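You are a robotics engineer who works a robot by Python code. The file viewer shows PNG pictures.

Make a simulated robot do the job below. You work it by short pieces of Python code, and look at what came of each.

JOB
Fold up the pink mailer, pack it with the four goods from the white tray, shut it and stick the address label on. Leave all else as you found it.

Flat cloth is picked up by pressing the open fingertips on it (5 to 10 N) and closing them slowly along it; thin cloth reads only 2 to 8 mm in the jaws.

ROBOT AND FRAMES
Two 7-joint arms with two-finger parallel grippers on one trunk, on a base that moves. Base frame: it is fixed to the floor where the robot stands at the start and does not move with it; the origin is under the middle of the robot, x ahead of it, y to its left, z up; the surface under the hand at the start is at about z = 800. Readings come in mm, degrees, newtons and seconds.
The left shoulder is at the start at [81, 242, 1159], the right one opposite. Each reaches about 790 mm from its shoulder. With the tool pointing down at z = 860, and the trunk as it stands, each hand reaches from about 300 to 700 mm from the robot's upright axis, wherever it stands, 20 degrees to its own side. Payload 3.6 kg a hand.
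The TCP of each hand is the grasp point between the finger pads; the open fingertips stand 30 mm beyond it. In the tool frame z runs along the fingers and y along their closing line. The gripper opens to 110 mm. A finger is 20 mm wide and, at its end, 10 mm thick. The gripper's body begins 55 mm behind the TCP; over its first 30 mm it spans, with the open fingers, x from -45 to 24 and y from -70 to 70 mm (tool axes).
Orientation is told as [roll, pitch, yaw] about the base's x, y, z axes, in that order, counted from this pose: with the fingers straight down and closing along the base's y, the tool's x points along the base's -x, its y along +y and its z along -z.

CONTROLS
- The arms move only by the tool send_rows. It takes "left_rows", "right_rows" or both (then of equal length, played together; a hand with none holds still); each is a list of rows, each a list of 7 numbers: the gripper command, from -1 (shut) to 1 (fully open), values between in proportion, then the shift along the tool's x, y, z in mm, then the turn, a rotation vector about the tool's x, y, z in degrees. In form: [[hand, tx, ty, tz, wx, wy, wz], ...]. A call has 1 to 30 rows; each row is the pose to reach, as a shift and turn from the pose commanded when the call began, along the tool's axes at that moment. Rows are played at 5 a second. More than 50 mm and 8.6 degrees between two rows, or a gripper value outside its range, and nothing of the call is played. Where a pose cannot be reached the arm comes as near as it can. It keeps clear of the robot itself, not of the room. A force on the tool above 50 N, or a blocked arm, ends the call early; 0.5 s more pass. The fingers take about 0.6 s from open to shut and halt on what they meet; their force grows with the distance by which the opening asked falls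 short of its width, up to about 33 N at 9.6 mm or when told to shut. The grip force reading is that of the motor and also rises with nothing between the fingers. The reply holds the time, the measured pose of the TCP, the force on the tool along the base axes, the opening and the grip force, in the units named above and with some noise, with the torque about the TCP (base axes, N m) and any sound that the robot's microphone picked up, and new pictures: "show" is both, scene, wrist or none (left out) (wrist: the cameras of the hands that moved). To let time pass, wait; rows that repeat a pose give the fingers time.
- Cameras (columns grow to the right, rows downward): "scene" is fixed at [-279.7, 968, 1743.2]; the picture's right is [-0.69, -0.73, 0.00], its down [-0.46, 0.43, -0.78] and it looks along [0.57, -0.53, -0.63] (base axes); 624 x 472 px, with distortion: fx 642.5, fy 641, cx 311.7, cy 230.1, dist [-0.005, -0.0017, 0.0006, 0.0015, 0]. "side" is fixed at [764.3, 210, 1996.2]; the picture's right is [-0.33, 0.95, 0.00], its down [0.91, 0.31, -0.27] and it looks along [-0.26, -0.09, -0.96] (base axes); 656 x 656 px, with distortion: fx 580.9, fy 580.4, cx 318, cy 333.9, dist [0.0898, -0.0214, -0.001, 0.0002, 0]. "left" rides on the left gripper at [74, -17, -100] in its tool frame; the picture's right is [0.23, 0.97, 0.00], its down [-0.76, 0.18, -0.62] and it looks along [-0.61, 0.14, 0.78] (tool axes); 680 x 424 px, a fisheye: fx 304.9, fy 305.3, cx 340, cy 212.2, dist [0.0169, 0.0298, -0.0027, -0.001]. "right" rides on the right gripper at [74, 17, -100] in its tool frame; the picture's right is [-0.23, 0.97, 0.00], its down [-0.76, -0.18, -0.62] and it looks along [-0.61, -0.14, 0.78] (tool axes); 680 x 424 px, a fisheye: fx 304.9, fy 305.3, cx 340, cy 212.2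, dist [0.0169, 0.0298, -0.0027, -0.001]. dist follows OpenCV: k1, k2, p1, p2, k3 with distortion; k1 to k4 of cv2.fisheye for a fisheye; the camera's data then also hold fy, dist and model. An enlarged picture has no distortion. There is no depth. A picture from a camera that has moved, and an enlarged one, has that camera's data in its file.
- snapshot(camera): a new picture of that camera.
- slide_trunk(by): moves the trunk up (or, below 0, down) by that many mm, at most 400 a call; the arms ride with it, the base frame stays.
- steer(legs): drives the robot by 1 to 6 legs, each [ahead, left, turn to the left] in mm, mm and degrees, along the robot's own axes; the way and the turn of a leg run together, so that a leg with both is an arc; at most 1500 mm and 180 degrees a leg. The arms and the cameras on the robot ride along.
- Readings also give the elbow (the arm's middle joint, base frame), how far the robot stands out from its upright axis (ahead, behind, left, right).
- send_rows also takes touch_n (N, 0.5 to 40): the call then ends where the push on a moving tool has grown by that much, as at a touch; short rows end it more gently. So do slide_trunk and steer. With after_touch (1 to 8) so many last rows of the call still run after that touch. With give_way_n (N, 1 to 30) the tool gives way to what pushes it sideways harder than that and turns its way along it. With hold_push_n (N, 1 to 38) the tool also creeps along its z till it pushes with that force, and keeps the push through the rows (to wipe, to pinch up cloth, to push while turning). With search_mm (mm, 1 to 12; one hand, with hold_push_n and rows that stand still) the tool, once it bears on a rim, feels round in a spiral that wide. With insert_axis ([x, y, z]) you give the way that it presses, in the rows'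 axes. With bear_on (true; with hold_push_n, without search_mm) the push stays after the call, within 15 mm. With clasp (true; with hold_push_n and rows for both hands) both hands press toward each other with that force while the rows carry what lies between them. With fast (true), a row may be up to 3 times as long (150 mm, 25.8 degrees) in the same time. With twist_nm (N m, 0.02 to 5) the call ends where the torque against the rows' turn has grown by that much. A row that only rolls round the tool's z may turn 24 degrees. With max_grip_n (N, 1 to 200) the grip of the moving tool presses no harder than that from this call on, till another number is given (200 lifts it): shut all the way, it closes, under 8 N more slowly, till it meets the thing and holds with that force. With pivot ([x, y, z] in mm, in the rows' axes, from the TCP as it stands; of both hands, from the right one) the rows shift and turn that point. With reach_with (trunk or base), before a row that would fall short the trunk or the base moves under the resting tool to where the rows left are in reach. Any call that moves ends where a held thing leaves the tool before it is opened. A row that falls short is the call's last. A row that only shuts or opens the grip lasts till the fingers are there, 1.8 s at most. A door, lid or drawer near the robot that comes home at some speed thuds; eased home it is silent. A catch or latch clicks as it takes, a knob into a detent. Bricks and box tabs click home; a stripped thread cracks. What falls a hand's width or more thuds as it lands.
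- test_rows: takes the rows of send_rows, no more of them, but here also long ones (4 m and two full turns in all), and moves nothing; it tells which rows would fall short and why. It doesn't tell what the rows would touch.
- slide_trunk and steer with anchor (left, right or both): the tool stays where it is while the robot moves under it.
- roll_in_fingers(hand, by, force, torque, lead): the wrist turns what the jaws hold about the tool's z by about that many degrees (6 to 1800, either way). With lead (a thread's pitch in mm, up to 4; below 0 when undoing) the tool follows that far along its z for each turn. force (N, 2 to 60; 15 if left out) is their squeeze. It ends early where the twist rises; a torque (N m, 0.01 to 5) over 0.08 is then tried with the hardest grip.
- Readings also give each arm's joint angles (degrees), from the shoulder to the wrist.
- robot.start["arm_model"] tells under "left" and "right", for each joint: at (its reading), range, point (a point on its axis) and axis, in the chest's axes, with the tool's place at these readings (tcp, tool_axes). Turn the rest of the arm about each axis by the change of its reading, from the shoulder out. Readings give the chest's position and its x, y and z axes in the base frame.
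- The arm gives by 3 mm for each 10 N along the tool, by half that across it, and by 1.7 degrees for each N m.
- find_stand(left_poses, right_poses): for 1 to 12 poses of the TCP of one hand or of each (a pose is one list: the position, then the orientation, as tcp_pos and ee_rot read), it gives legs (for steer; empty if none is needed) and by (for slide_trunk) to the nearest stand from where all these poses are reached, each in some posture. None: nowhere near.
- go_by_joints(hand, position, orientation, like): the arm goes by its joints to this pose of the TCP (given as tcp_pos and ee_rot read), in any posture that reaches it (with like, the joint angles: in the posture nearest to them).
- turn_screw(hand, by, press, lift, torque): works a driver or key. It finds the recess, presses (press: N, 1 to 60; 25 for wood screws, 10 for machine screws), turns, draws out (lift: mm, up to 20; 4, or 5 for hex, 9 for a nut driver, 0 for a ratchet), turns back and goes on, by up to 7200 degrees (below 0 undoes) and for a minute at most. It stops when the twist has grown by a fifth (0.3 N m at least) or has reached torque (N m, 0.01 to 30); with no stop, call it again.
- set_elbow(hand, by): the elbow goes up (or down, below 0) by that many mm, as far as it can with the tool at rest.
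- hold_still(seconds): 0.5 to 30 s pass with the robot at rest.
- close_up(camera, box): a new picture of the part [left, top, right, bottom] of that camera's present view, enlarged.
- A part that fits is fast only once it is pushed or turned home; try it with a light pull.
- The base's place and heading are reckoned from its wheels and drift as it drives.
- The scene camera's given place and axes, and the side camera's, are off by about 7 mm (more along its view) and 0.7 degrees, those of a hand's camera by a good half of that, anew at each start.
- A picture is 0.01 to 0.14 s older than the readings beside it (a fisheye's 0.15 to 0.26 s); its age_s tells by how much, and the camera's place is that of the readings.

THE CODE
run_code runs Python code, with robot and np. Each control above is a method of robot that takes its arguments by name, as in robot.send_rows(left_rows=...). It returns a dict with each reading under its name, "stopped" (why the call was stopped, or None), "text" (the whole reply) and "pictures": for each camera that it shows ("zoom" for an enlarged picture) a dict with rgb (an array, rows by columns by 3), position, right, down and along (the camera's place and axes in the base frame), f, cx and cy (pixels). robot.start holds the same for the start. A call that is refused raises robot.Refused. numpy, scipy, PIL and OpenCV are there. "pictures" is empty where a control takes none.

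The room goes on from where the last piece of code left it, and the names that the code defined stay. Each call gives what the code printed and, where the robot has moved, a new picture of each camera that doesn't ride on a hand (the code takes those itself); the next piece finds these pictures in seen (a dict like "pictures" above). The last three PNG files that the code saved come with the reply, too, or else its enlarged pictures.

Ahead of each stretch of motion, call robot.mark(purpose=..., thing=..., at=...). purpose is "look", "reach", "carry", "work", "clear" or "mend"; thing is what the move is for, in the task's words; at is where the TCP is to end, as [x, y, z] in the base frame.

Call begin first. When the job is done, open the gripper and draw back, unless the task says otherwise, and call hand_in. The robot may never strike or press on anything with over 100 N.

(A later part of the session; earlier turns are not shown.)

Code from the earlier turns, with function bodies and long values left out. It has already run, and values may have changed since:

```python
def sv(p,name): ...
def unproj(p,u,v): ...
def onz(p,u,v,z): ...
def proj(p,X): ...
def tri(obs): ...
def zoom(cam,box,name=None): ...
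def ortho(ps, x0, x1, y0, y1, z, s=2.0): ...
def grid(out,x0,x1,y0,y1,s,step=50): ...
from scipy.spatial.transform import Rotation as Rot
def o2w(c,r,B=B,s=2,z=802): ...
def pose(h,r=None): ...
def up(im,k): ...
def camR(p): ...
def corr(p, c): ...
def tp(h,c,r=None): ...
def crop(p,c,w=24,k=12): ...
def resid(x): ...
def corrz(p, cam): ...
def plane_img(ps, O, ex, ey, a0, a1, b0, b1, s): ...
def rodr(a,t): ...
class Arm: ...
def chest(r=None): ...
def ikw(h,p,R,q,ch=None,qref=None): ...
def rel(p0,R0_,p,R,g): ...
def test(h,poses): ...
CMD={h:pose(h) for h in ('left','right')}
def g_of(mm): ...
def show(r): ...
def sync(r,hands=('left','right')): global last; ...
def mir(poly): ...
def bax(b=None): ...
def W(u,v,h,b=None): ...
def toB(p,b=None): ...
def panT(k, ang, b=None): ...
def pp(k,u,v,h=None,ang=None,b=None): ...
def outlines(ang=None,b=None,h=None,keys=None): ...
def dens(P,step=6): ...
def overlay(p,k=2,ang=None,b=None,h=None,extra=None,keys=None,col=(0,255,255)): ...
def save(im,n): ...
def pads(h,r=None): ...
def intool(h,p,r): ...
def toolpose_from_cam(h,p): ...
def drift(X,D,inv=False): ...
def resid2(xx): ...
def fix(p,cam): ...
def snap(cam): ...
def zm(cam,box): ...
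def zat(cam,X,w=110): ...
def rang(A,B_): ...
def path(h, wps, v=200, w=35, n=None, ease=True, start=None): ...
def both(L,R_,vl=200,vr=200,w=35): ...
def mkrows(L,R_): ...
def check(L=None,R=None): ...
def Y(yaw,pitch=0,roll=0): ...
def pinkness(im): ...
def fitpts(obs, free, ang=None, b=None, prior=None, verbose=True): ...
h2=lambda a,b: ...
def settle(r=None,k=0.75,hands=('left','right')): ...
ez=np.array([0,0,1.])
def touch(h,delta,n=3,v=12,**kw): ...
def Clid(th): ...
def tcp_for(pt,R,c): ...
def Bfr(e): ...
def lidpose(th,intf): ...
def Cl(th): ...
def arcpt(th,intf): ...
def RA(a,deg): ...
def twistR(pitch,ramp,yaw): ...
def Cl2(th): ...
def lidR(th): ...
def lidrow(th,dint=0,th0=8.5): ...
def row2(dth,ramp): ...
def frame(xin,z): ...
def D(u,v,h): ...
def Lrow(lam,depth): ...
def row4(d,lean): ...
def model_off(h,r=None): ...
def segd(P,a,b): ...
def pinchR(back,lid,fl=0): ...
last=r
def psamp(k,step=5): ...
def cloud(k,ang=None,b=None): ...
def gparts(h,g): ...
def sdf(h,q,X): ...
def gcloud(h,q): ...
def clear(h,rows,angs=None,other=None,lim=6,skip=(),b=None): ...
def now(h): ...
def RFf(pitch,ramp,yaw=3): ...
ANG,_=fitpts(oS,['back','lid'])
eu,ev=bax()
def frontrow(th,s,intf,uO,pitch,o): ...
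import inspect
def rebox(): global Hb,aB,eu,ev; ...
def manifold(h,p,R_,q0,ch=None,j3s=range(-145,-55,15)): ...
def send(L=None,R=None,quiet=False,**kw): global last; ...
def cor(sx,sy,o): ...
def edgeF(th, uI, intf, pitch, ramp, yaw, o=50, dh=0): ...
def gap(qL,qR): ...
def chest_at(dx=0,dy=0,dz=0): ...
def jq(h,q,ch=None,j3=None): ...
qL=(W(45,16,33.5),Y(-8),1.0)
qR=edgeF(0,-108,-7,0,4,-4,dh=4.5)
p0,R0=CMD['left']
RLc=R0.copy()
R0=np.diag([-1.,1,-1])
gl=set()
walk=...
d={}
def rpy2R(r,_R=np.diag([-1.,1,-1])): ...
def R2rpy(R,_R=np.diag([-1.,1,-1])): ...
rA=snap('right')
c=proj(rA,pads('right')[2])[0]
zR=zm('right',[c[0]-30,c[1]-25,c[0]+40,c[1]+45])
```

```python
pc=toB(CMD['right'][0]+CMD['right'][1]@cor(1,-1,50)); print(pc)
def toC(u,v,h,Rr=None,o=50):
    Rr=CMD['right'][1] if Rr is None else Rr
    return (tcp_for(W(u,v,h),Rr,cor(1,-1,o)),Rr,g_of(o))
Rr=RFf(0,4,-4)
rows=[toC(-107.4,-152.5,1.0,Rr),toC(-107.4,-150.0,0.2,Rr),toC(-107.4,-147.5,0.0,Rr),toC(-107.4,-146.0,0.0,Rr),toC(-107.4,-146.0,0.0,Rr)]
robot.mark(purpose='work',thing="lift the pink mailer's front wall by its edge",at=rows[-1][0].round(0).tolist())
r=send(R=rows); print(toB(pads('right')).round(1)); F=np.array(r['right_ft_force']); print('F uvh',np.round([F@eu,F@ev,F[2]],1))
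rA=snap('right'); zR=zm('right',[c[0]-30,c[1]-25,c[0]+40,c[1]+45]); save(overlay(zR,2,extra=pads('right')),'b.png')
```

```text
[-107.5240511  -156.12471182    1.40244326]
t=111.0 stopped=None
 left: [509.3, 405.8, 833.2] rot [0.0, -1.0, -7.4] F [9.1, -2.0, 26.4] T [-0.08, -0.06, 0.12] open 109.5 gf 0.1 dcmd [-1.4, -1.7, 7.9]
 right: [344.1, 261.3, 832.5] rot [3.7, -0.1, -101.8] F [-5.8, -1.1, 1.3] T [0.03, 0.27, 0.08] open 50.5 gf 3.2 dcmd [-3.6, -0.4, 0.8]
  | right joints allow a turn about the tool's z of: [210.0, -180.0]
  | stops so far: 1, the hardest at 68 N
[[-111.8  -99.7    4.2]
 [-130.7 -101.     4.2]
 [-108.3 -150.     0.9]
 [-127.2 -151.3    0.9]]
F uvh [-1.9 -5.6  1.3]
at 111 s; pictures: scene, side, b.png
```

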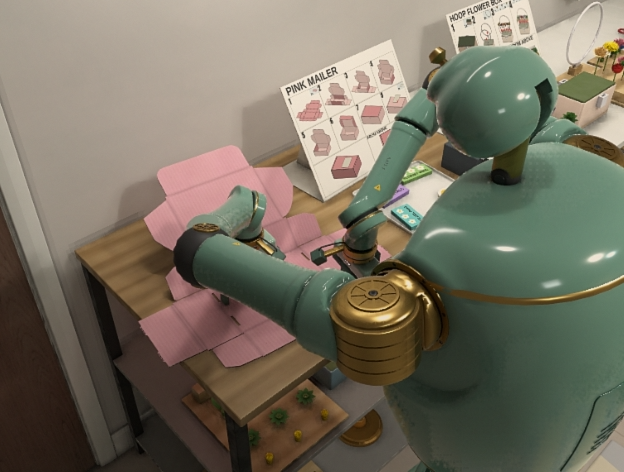

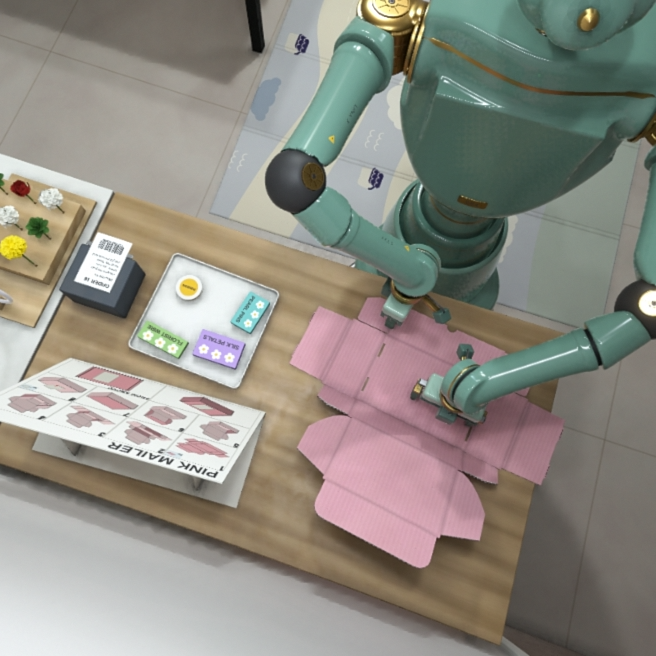

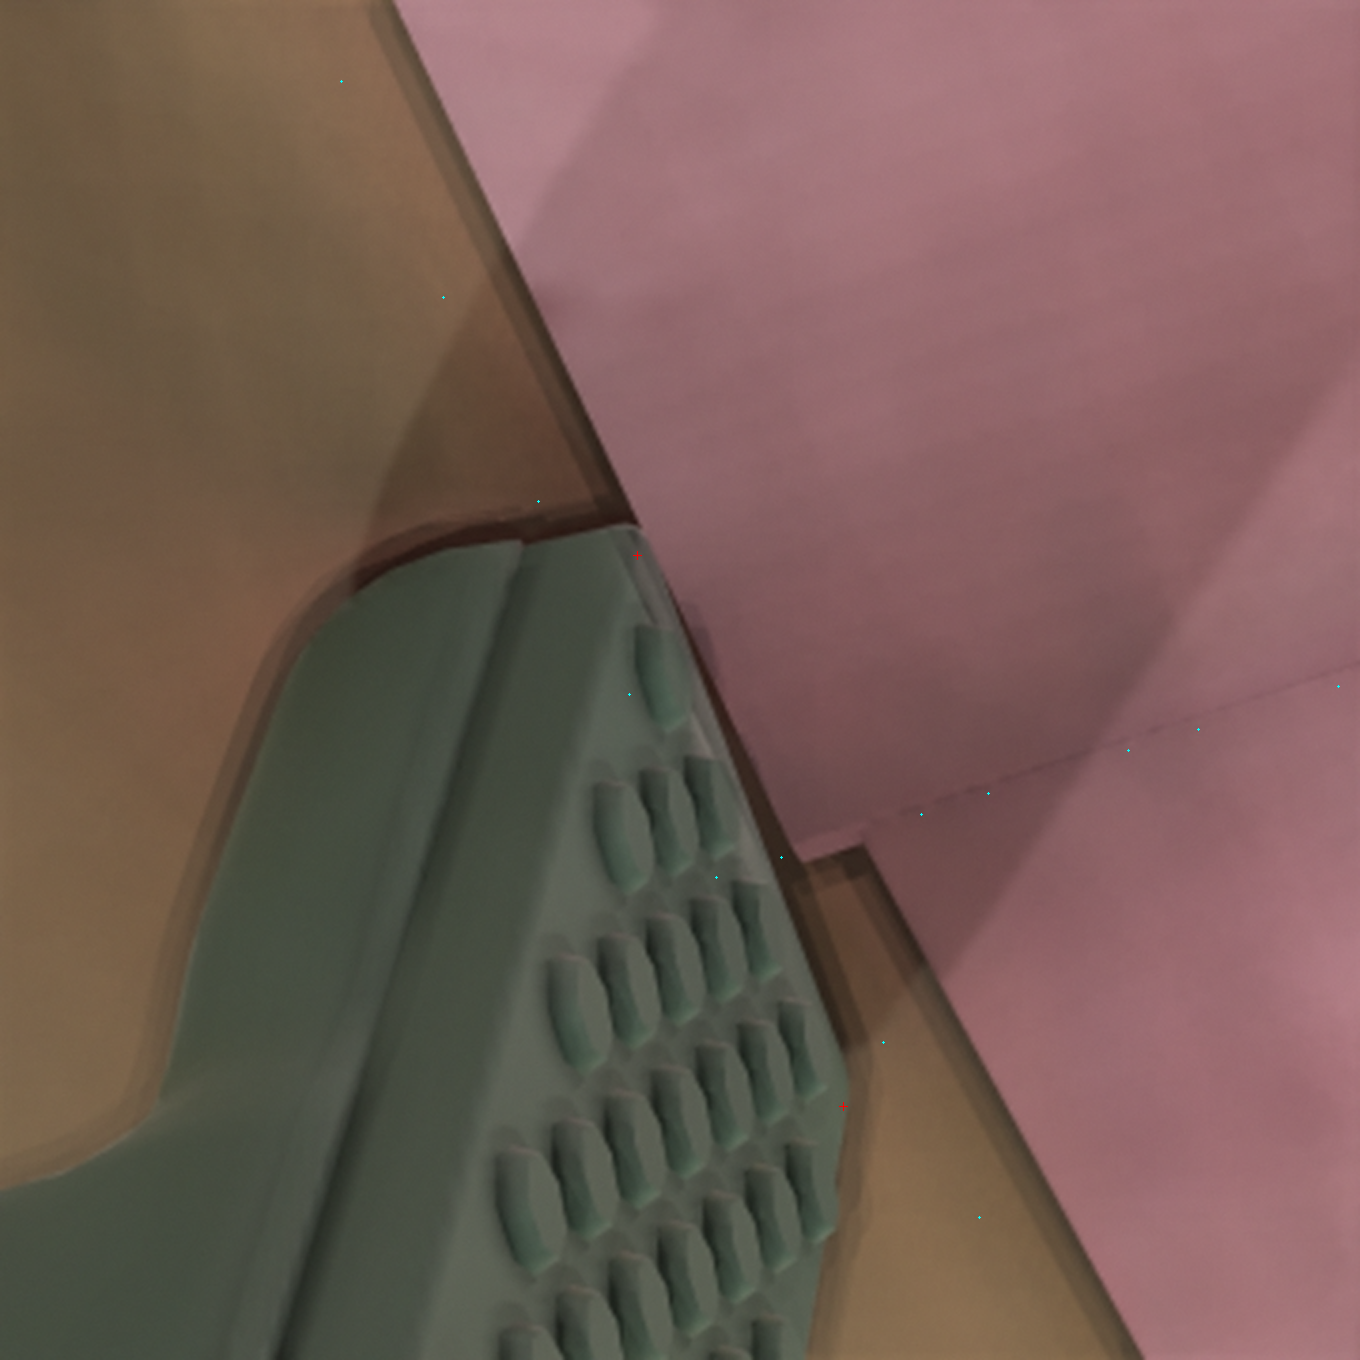

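```python
def arcF(th,rc,uI,pitch,ramp,yaw,o=50,sx=1,off=-1.5):
    t=np.radians(th); rad=-ev*np.cos(t)+ez*np.sin(t); nrm=ev*np.sin(t)+ez*np.cos(t)
    P=W(uI,-75.0,1.5)+rad*rc+nrm*off; R_=RFf(pitch,ramp,yaw)
    return (tcp_for(P,R_,cor(sx*0.95,-1,o)),R_,g_of(o))
st1=[(0,69.8,-107.9,0,4,-4),(2.0,69.6,-107.9,3,4,-4),(4.4,69.5,-107.9,9,4,-4),(6.8,69.5,-107.9,16,5,-4),(9.2,69.5,-107.9,23,7,-3),(11.5,69.5,-107.9,27,10.5,0),(14.5,69.5,-107.9,28,14,3),(19,69.5,-107.9,28,14,3),(25,69.5,-107.9,28,14,3),(30,69.5,-107.9,28,14,3)]
rows=[arcF(*a) for a in st1]
for a,q in zip(st1,rows):
    g=gcloud('right',q); print(a[0],round(g[:,2].min()-800,1),gap(now('left')[0],q),toB(q[0]+q[1]@cor(-1,1,50)).round(1))
print(check(None,rows), [round(rang(a[1],b[1]),1) for a,b in zip(rows,rows[1:])])
def Fb(h,r=None): F=np.array((r or last)[h+'_ft_force']); return np.round([F@eu,F@ev,F[2]],1)
robot.mark(purpose='work',thing="fold up the pink mailer's front wall",at=rows[-1][0].round(0).tolist())
r=send(R=rows); print(toB(pads('right')).round(1),'F uvh',Fb('right'))
rA=snap('right'); save(overlay(rA,2,ang={**ANG,'front':30},extra=pads('right')),'a.png')
```

```text
0 -0.7 ('cam', 29) [-129.9  -96.3    3.5]
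2.0 0.7 ('cam', 36) [-129.8  -96.1    5. ]
4.4 1.7 ('cam', 49) [-129.6  -95.7    5.9]
6.8 2.1 ('cam', 66) [-129.2  -95.3    7.5]
9.2 2.5 ('cam', 83) [-127.6  -94.3   10. ]
11.5 3.6 ('cam', 93) [-124.4  -92.7   14.7]
14.5 6.4 ('cam', 98) [-121.6  -91.3   21.1]
19 11.6 ('cam', 99) [-121.6  -89.8   26.4]
25 18.4 ('cam', 100) [-121.6  -87.2   33.2]
30 23.9 ('cam', 101) [-121.6  -84.5   38.6]
every row is in reach [np.float64(3.0), np.float64(6.0), np.float64(7.1), np.float64(7.4), np.float64(6.4), np.float64(4.8), np.float64(0.0), np.float64(0.0), np.float64(0.0)]
t=114.2 stopped=None
 left: [509.2, 405.9, 833.2] rot [0.0, -0.9, -7.3] F [6.4, -2.7, 25.8] T [-0.14, -0.01, 0.07] open 109.6 gf 0.0 dcmd [-1.5, -1.6, 7.9]
 right: [354.0, 249.9, 862.7] rot [15.9, 27.2, -87.3] F [-0.6, -0.3, 0.1] T [-0.04, -0.01, -0.02] open 49.7 gf 0.0 dcmd [-0.2, -0.3, 0.1]
  | right joints allow a turn about the tool's z of: [230.0, -220.0]
  | stops so far: 1, the hardest at 68 N
[[-105.2  -87.9   47.4]
 [-121.8  -84.8   38.8]
 [-107.8 -136.    35.3]
 [-124.4 -132.9   26.6]] F uvh [-0.4 -0.6  0.1]
at 114 s; pictures: scene, side, a.png
```

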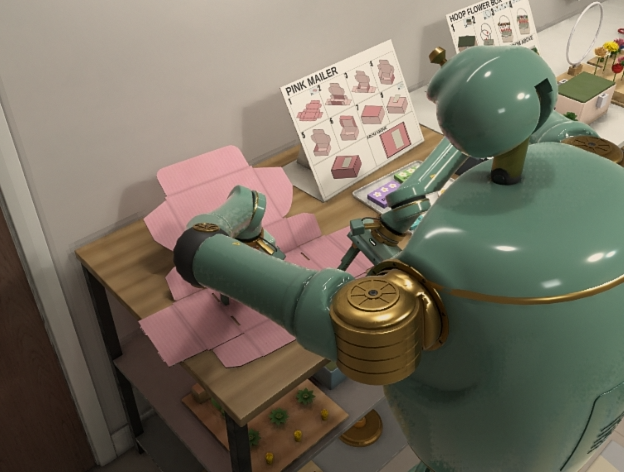

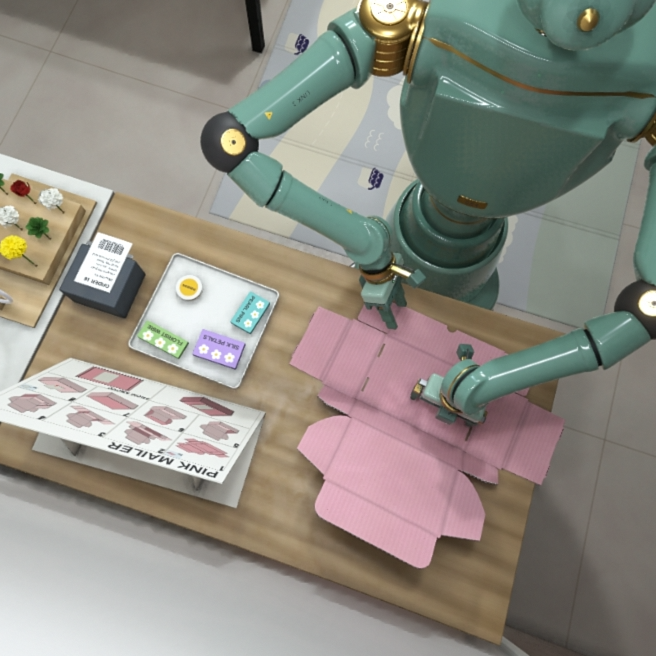

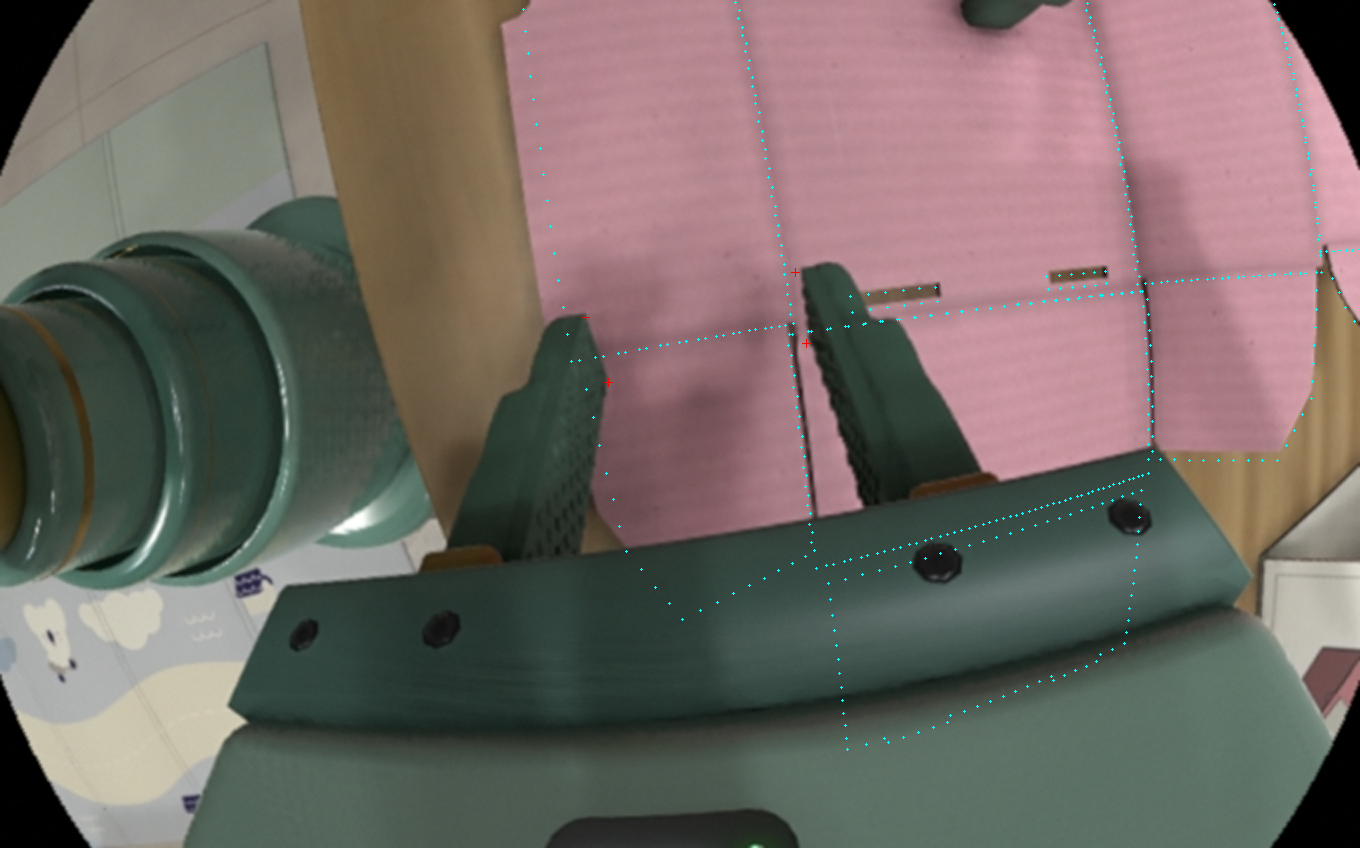

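```python
z1=zm('side',[330,270,470,410]); save(overlay(z1,2),'a.png')
z2=zm('scene',[170,290,320,400]); save(overlay(z2,2),'b.png')
lA=snap('left'); save(overlay(lA,2),'c.png')
```

```text
at 114 s; pictures: a.png, b.png, c.png
```

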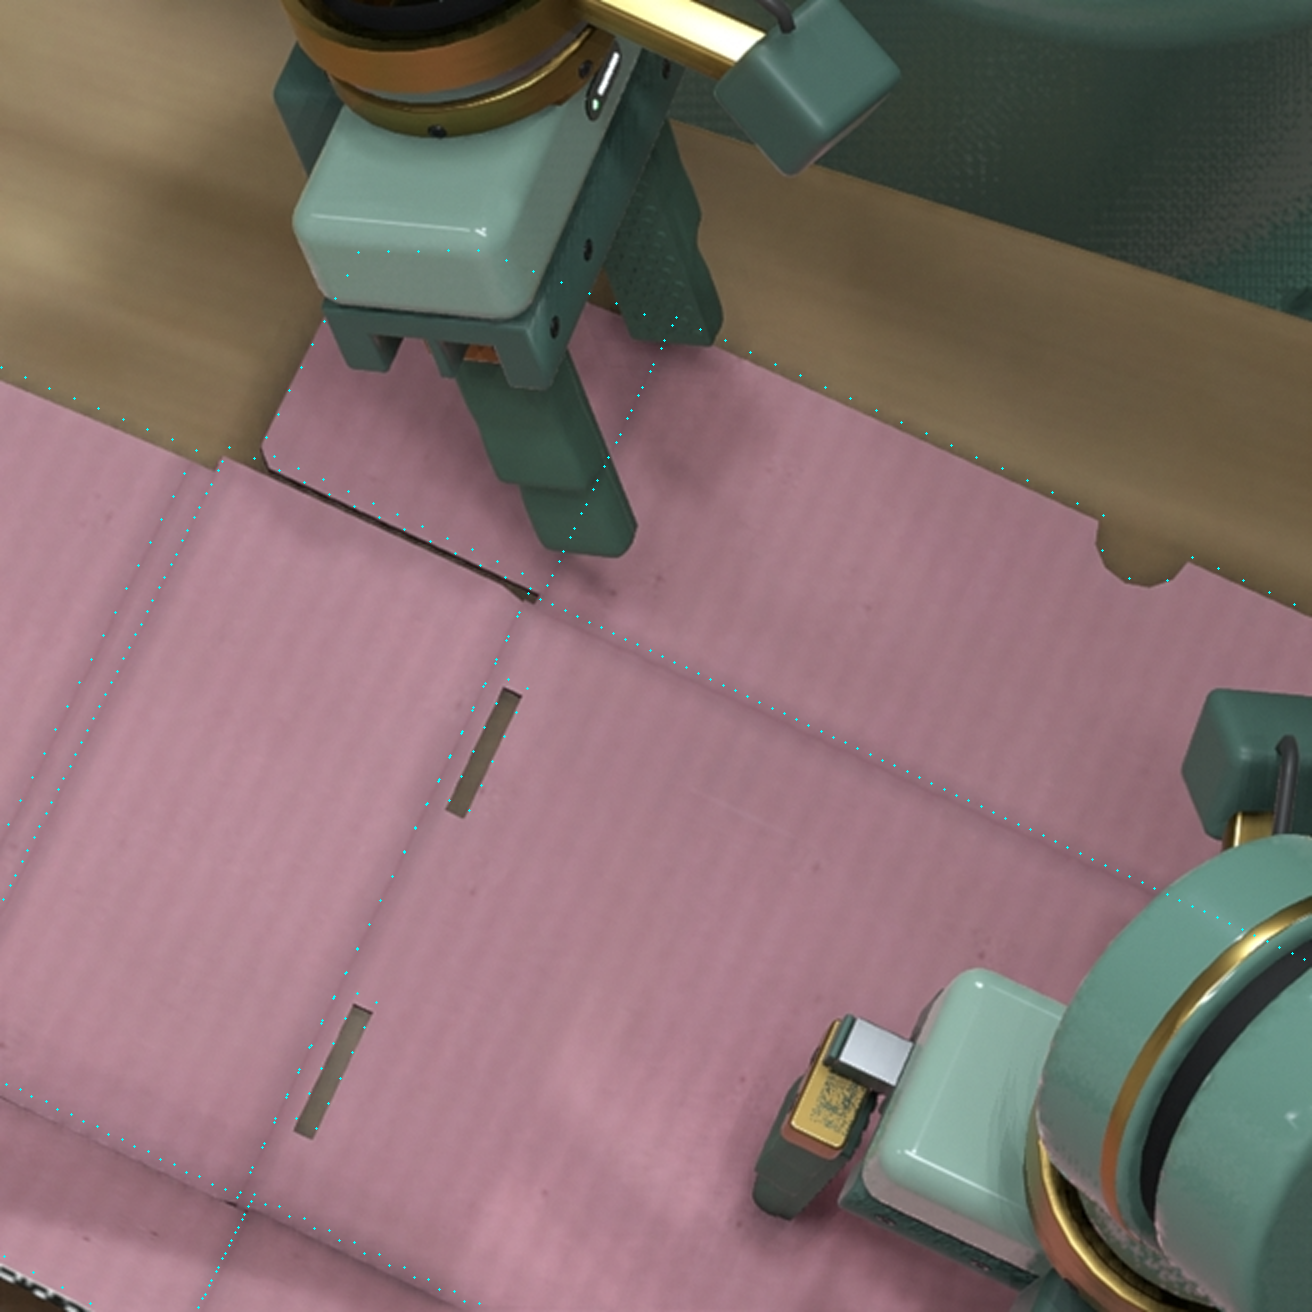

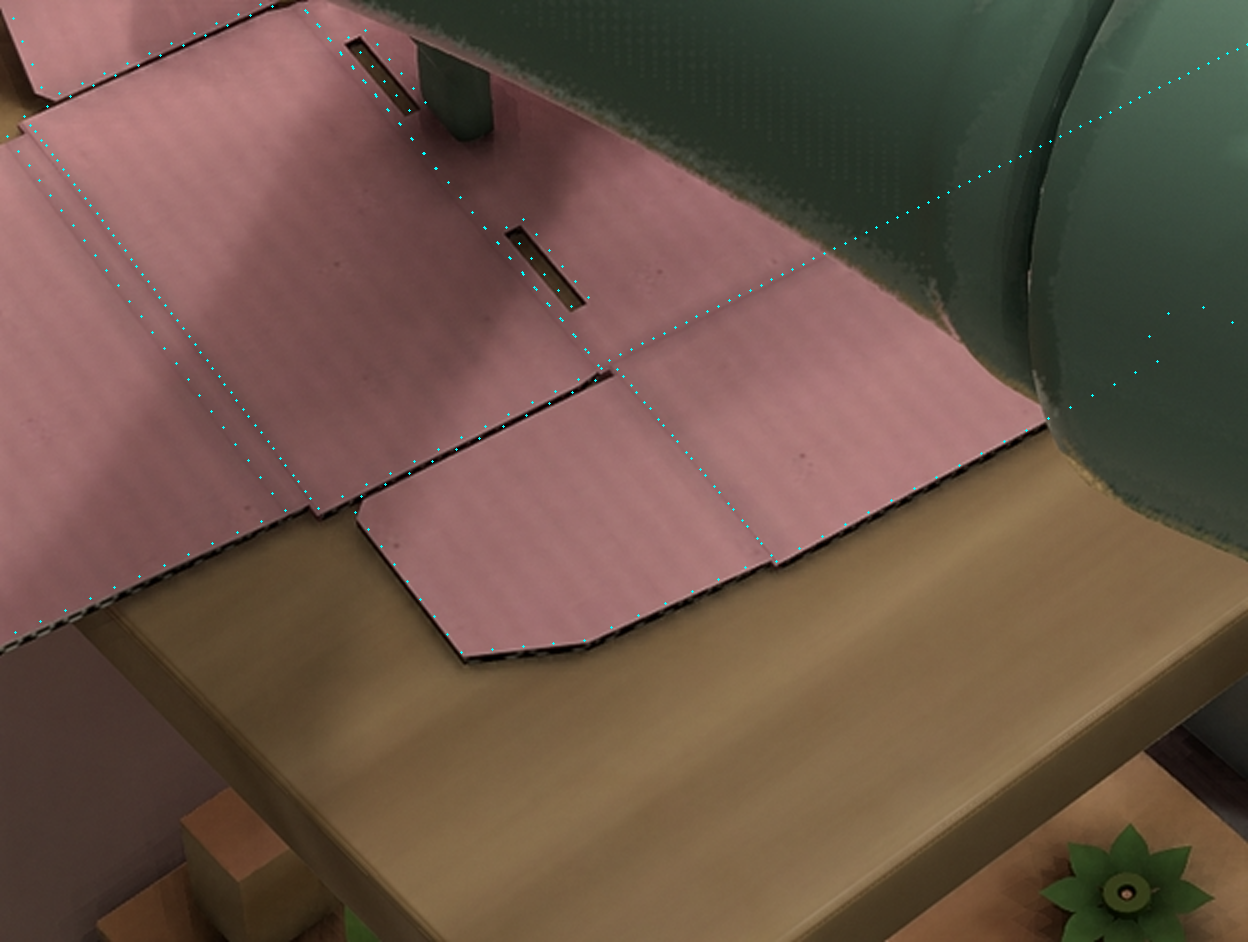

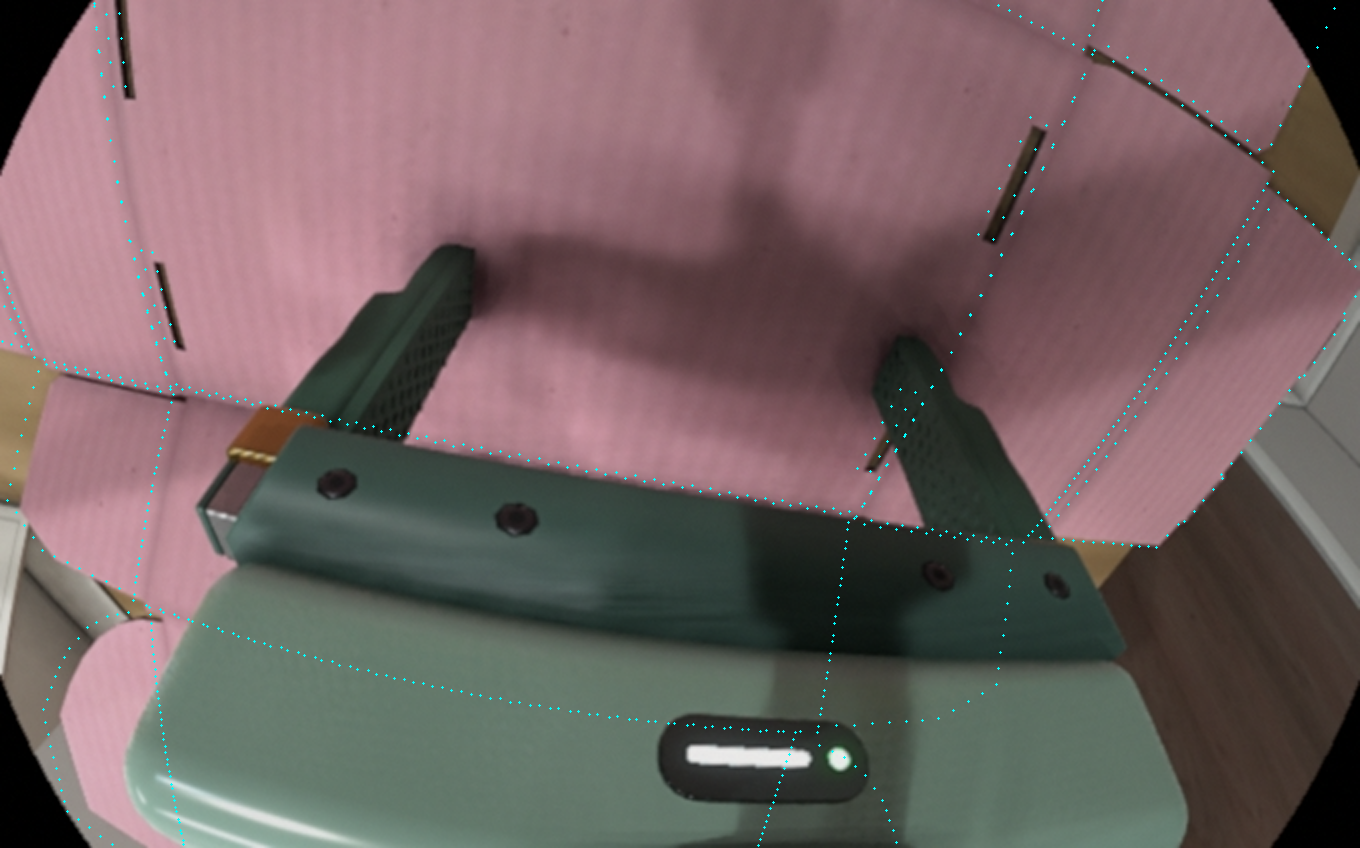

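```python
O=70
def toC(u,v,h,Rr,o=O,sx=1): return (tcp_for(W(u,v,h),Rr,cor(sx,-1,o)),Rr,g_of(o))
Rr=RFf(0,3.3,-4)
settle(hands=('right',))
R=path('right',[toC(-105,-153,20,RFf(14,8,-1),60),toC(-104,-156.5,6,Rr),toC(-104,-155.5,3.0,Rr)],v=70,w=35)
clear('right',R,lim=2); print(min(gap(now('left')[0],q)[1] for q in R),check(None,R))
robot.mark(purpose='mend',thing="edge of the pink mailer's front wall, after the slip",at=toC(-104,-146,0,Rr)[0].round(0).tolist())
r=send(R=R); settle(hands=('right',)); print(toB(pads('right')).round(1))
rows=[toC(-104,-154,1.0,Rr),toC(-104,-151.5,-0.2,Rr),toC(-104,-148.5,-0.4,Rr),toC(-104,-145.7,-0.4,Rr),toC(-104,-145.7,-0.4,Rr)]
r=send(R=rows); print(toB(pads('right')).round(1),'F',Fb('right'))
def padzoom(name,k=2,w=70):
    p=snap('right'); c=proj(p,pads('right')[k])[0]; z=zm('right',[c[0]-0.43*w,c[1]-0.36*w,c[0]+0.57*w,c[1]+0.64*w]); save(z['rgb'],name); return z
zP=padzoom('a.png')
```

```text
27 every row is in reach
t=115.9 stopped=None
 left: [509.2, 405.9, 833.2] rot [-0.1, -0.9, -7.3] F [5.9, -2.4, 27.2] T [-0.09, 0.01, 0.12] open 109.6 gf 0.1 dcmd [-1.5, -1.6, 7.9]
 right: [348.7, 264.7, 833.9] rot [3.2, -0.1, -101.9] F [0.0, -0.3, -0.5] T [0.03, -0.01, 0.0] open 69.7 gf 0.1 dcmd [-0.2, 0.5, -1.1]
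  | right joints allow a turn about the tool's z of: [210.0, -180.0]
  | stops so far: 1, the hardest at 68 N
[[-108.5  -86.3    5.9]
 [-127.5  -87.6    5.9]
 [-103.5 -155.7    2. ]
 [-122.5 -157.1    2. ]]
t=116.9 stopped=None
 left: [509.1, 405.9, 833.2] rot [-0.1, -1.0, -7.3] F [7.6, -3.7, 26.0] T [-0.15, -0.02, 0.16] open 109.6 gf 0.0 dcmd [-1.6, -1.6, 7.9]
 right: [356.4, 264.0, 831.9] rot [2.7, -0.1, -101.8] F [-4.5, 1.7, 1.1] T [0.06, 0.26, 0.04] open 70.9 gf 3.3 dcmd [-2.3, 1.1, 0.3]
  | right joints allow a turn about the tool's z of: [210.0, -170.0]
  | stops so far: 1, the hardest at 68 N
[[-108.1  -78.2    3.6]
 [-127.1  -79.6    3.6]
 [-103.2 -148.9    0.2]
 [-122.1 -150.2    0.3]] F [ 1.1 -4.7  1.1]
at 117 s; pictures: scene, side, a.png
```

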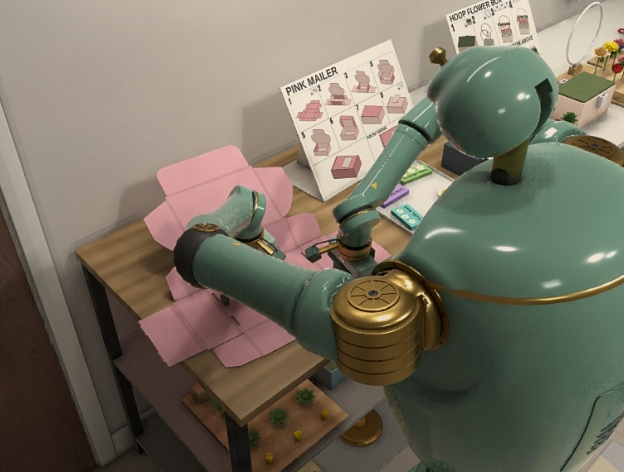

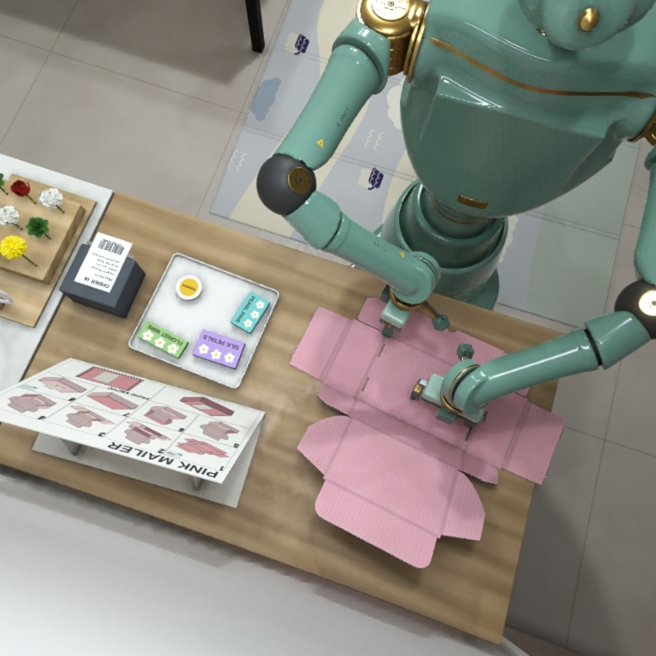

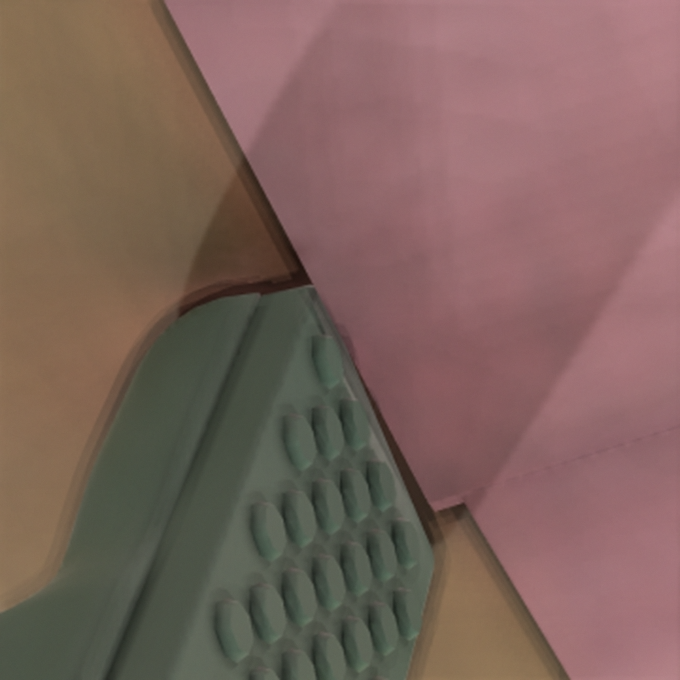

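```python
def rock(pitch,yaw=-4,ramp=3.3,v=-144.7,h=-0.4,u=-104):
    Rr=RFf(pitch,ramp,yaw); dh=(Rr@(cor(1,-1,O)-cor(-1,-1,O)))[2]
    return toC(u,v,h+max(dh,0),Rr)
robot.mark(purpose='work',thing="fold up the pink mailer's front wall",at=rock(17)[0].round(0).tolist())
r=send(R=[rock(0.5),rock(3),rock(6),rock(9)]); print(toB(pads('right')).round(1),'F',Fb('right'))
zP=padzoom('a.png')
```

```text
t=118.1 stopped=None
 left: [509.1, 406.0, 833.2] rot [0.0, -1.0, -7.1] F [8.7, -2.3, 25.5] T [-0.17, -0.06, 0.17] open 109.6 gf 0.1 dcmd [-1.6, -1.5, 7.9]
 right: [355.8, 259.1, 833.0] rot [2.7, 8.9, -101.2] F [-7.8, 2.9, 2.2] T [0.07, 0.37, 0.04] open 70.7 gf 4.4 dcmd [-3.0, 0.9, 0.3]
  | right joints allow a turn about the tool's z of: [210.0, -180.0]
  | stops so far: 1, the hardest at 68 N
[[-108.4  -78.1    6.5]
 [-127.1  -79.2    3.6]
 [-103.7 -148.5    3.2]
 [-122.4 -149.7    0.3]] F [ 1.8 -8.1  2.2]
at 118 s; pictures: scene, side, a.png
```

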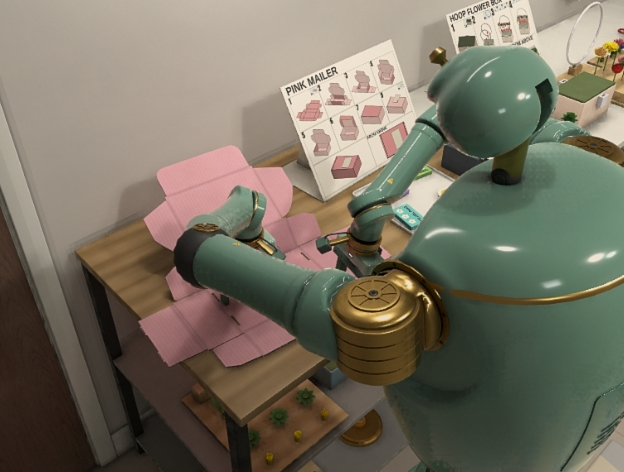

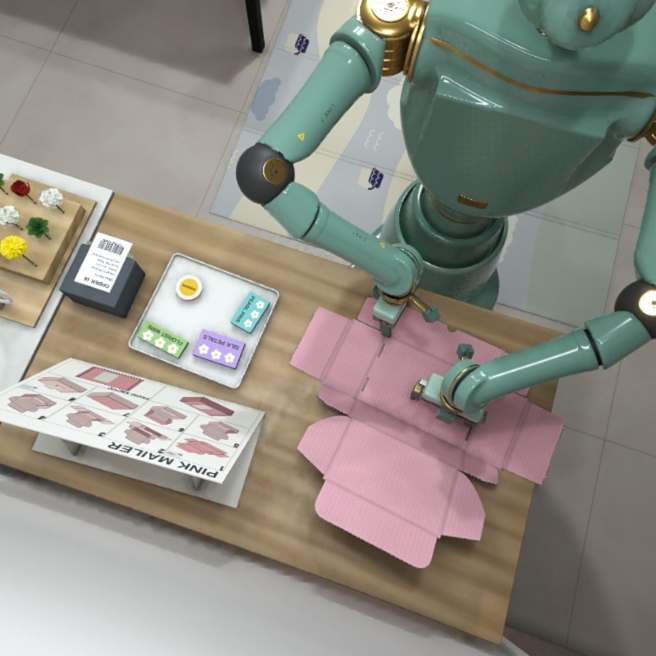

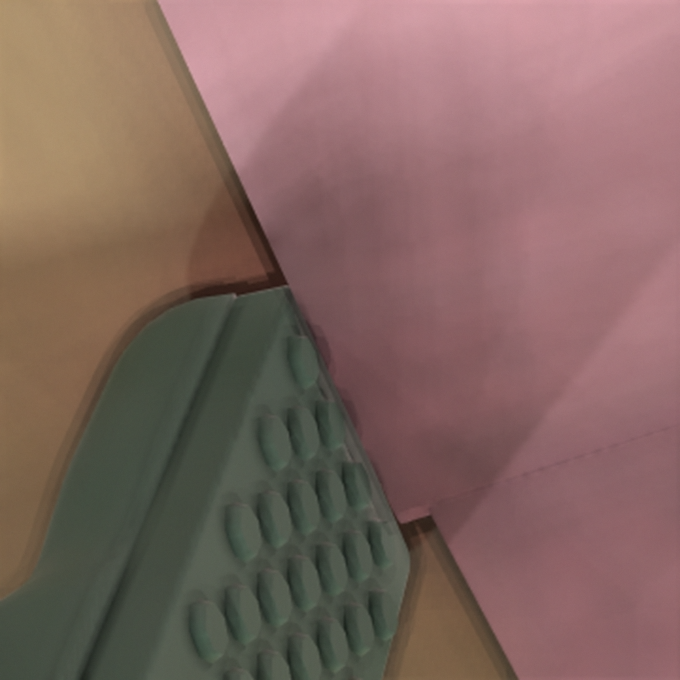

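```python
z3=zm('scene',[170,290,320,400]); 
a=up(z2['rgb'],2)[330:730,330:1130]; b=up(z3['rgb'],2)[330:730,330:1130]
save(up(np.vstack([a,b]),2)[:, :1500],'a.png')
p=snap('right'); c=proj(p,pads('right')[2])[0]; z=zm('right',[c[0]-16,c[1]-8,c[0]+29,c[1]+42]); save(up(z['rgb'],2),'b.png')
```

```text
at 118 s; pictures: a.png, b.png
```

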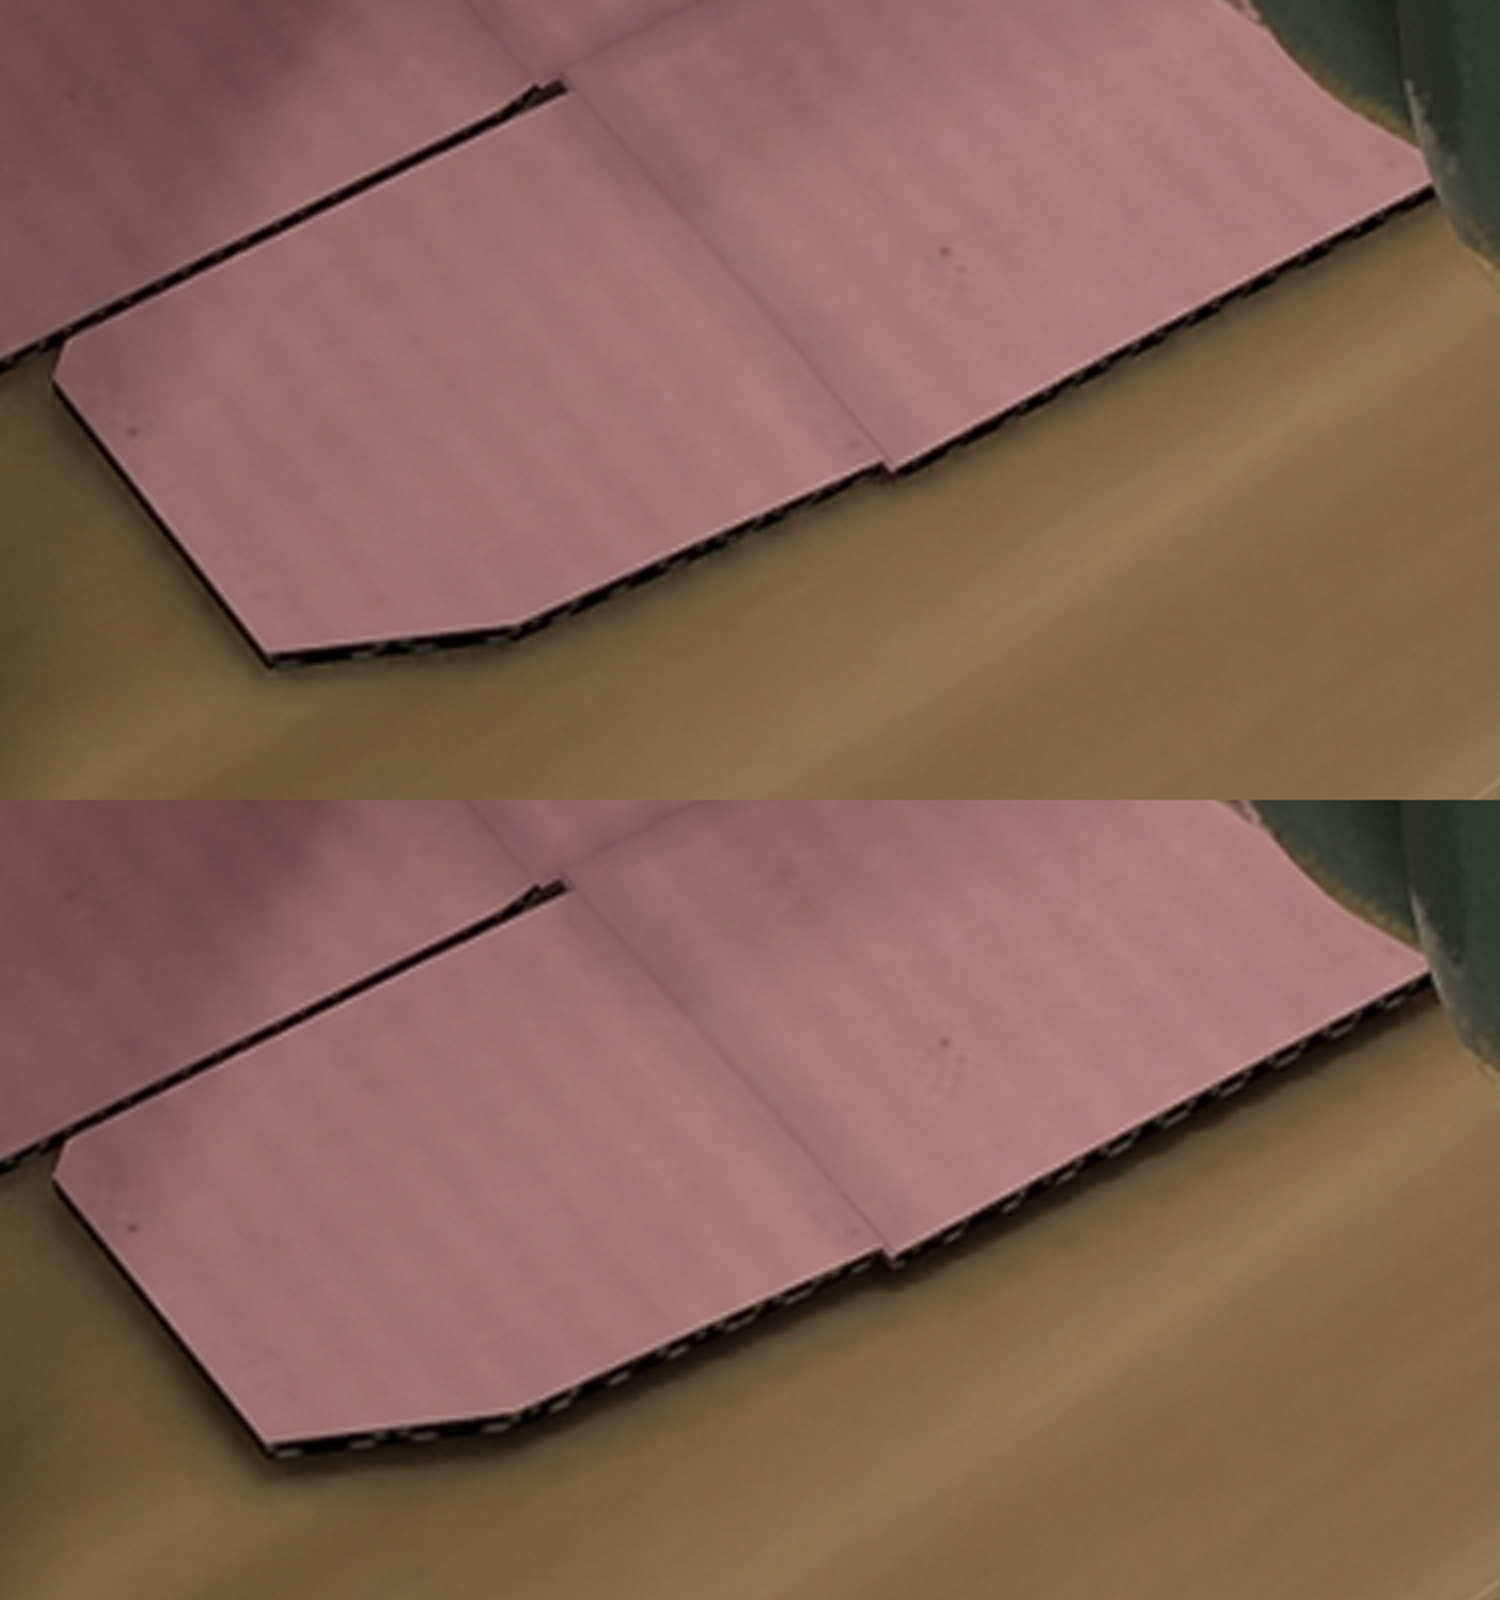

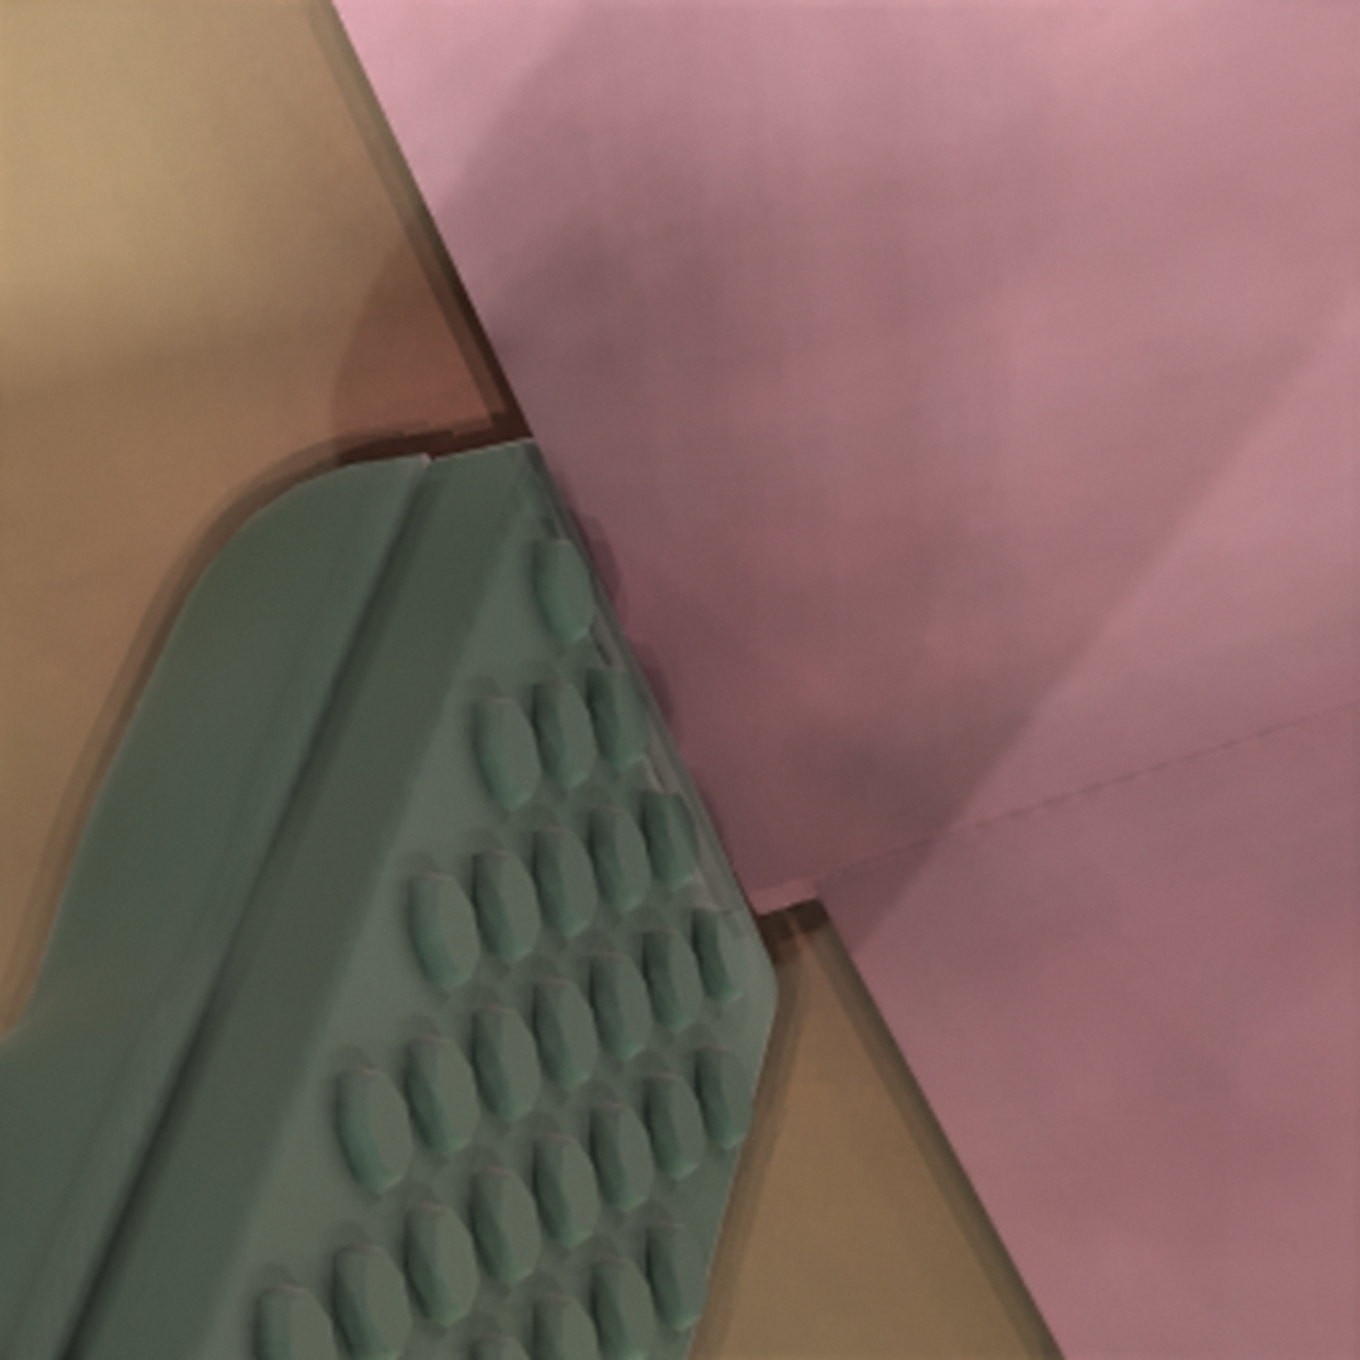

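```python
def liftF():
    z=zm('scene',[170,290,320,400]); return z
def cmpF(z,name='a.png'):
    a=up(z2['rgb'],2)[430:700,630:1030]; b=up(z['rgb'],2)[430:700,630:1030]; save(up(np.hstack([a,b]),2),name)
r=send(R=[rock(12,v=-145,h=0.0),rock(15,v=-145,h=0.2),rock(18,v=-145,h=0.4)]); print(toB(pads('right')).round(1),'F',Fb('right'))
cmpF(liftF())
p=snap('right'); c=proj(p,pads('right')[2])[0]; z=zm('right',[c[0]-16,c[1]-8,c[0]+29,c[1]+42]); save(z['rgb'],'b.png')
```

```text
t=119.2 stopped=None
 left: [509.1, 406.0, 833.2] rot [0.0, -0.9, -7.1] F [7.3, -2.1, 25.3] T [-0.18, 0.0, 0.13] open 109.6 gf 0.2 dcmd [-1.6, -1.5, 7.9]
 right: [355.2, 254.7, 834.1] rot [3.2, 17.8, -100.6] F [-7.1, 1.2, -0.4] T [0.04, 0.2, 0.12] open 70.7 gf 3.4 dcmd [-2.6, 0.6, 0.3]
  | right joints allow a turn about the tool's z of: [220.0, -190.0]
  | stops so far: 1, the hardest at 68 N
[[-108.6  -77.8   10.4]
 [-126.7  -78.6    4.6]
 [-103.9 -148.2    6.6]
 [-122.  -149.1    0.8]] F [ 0.2 -7.2 -0.4]
at 119 s; pictures: scene, side, a.png, b.png
```

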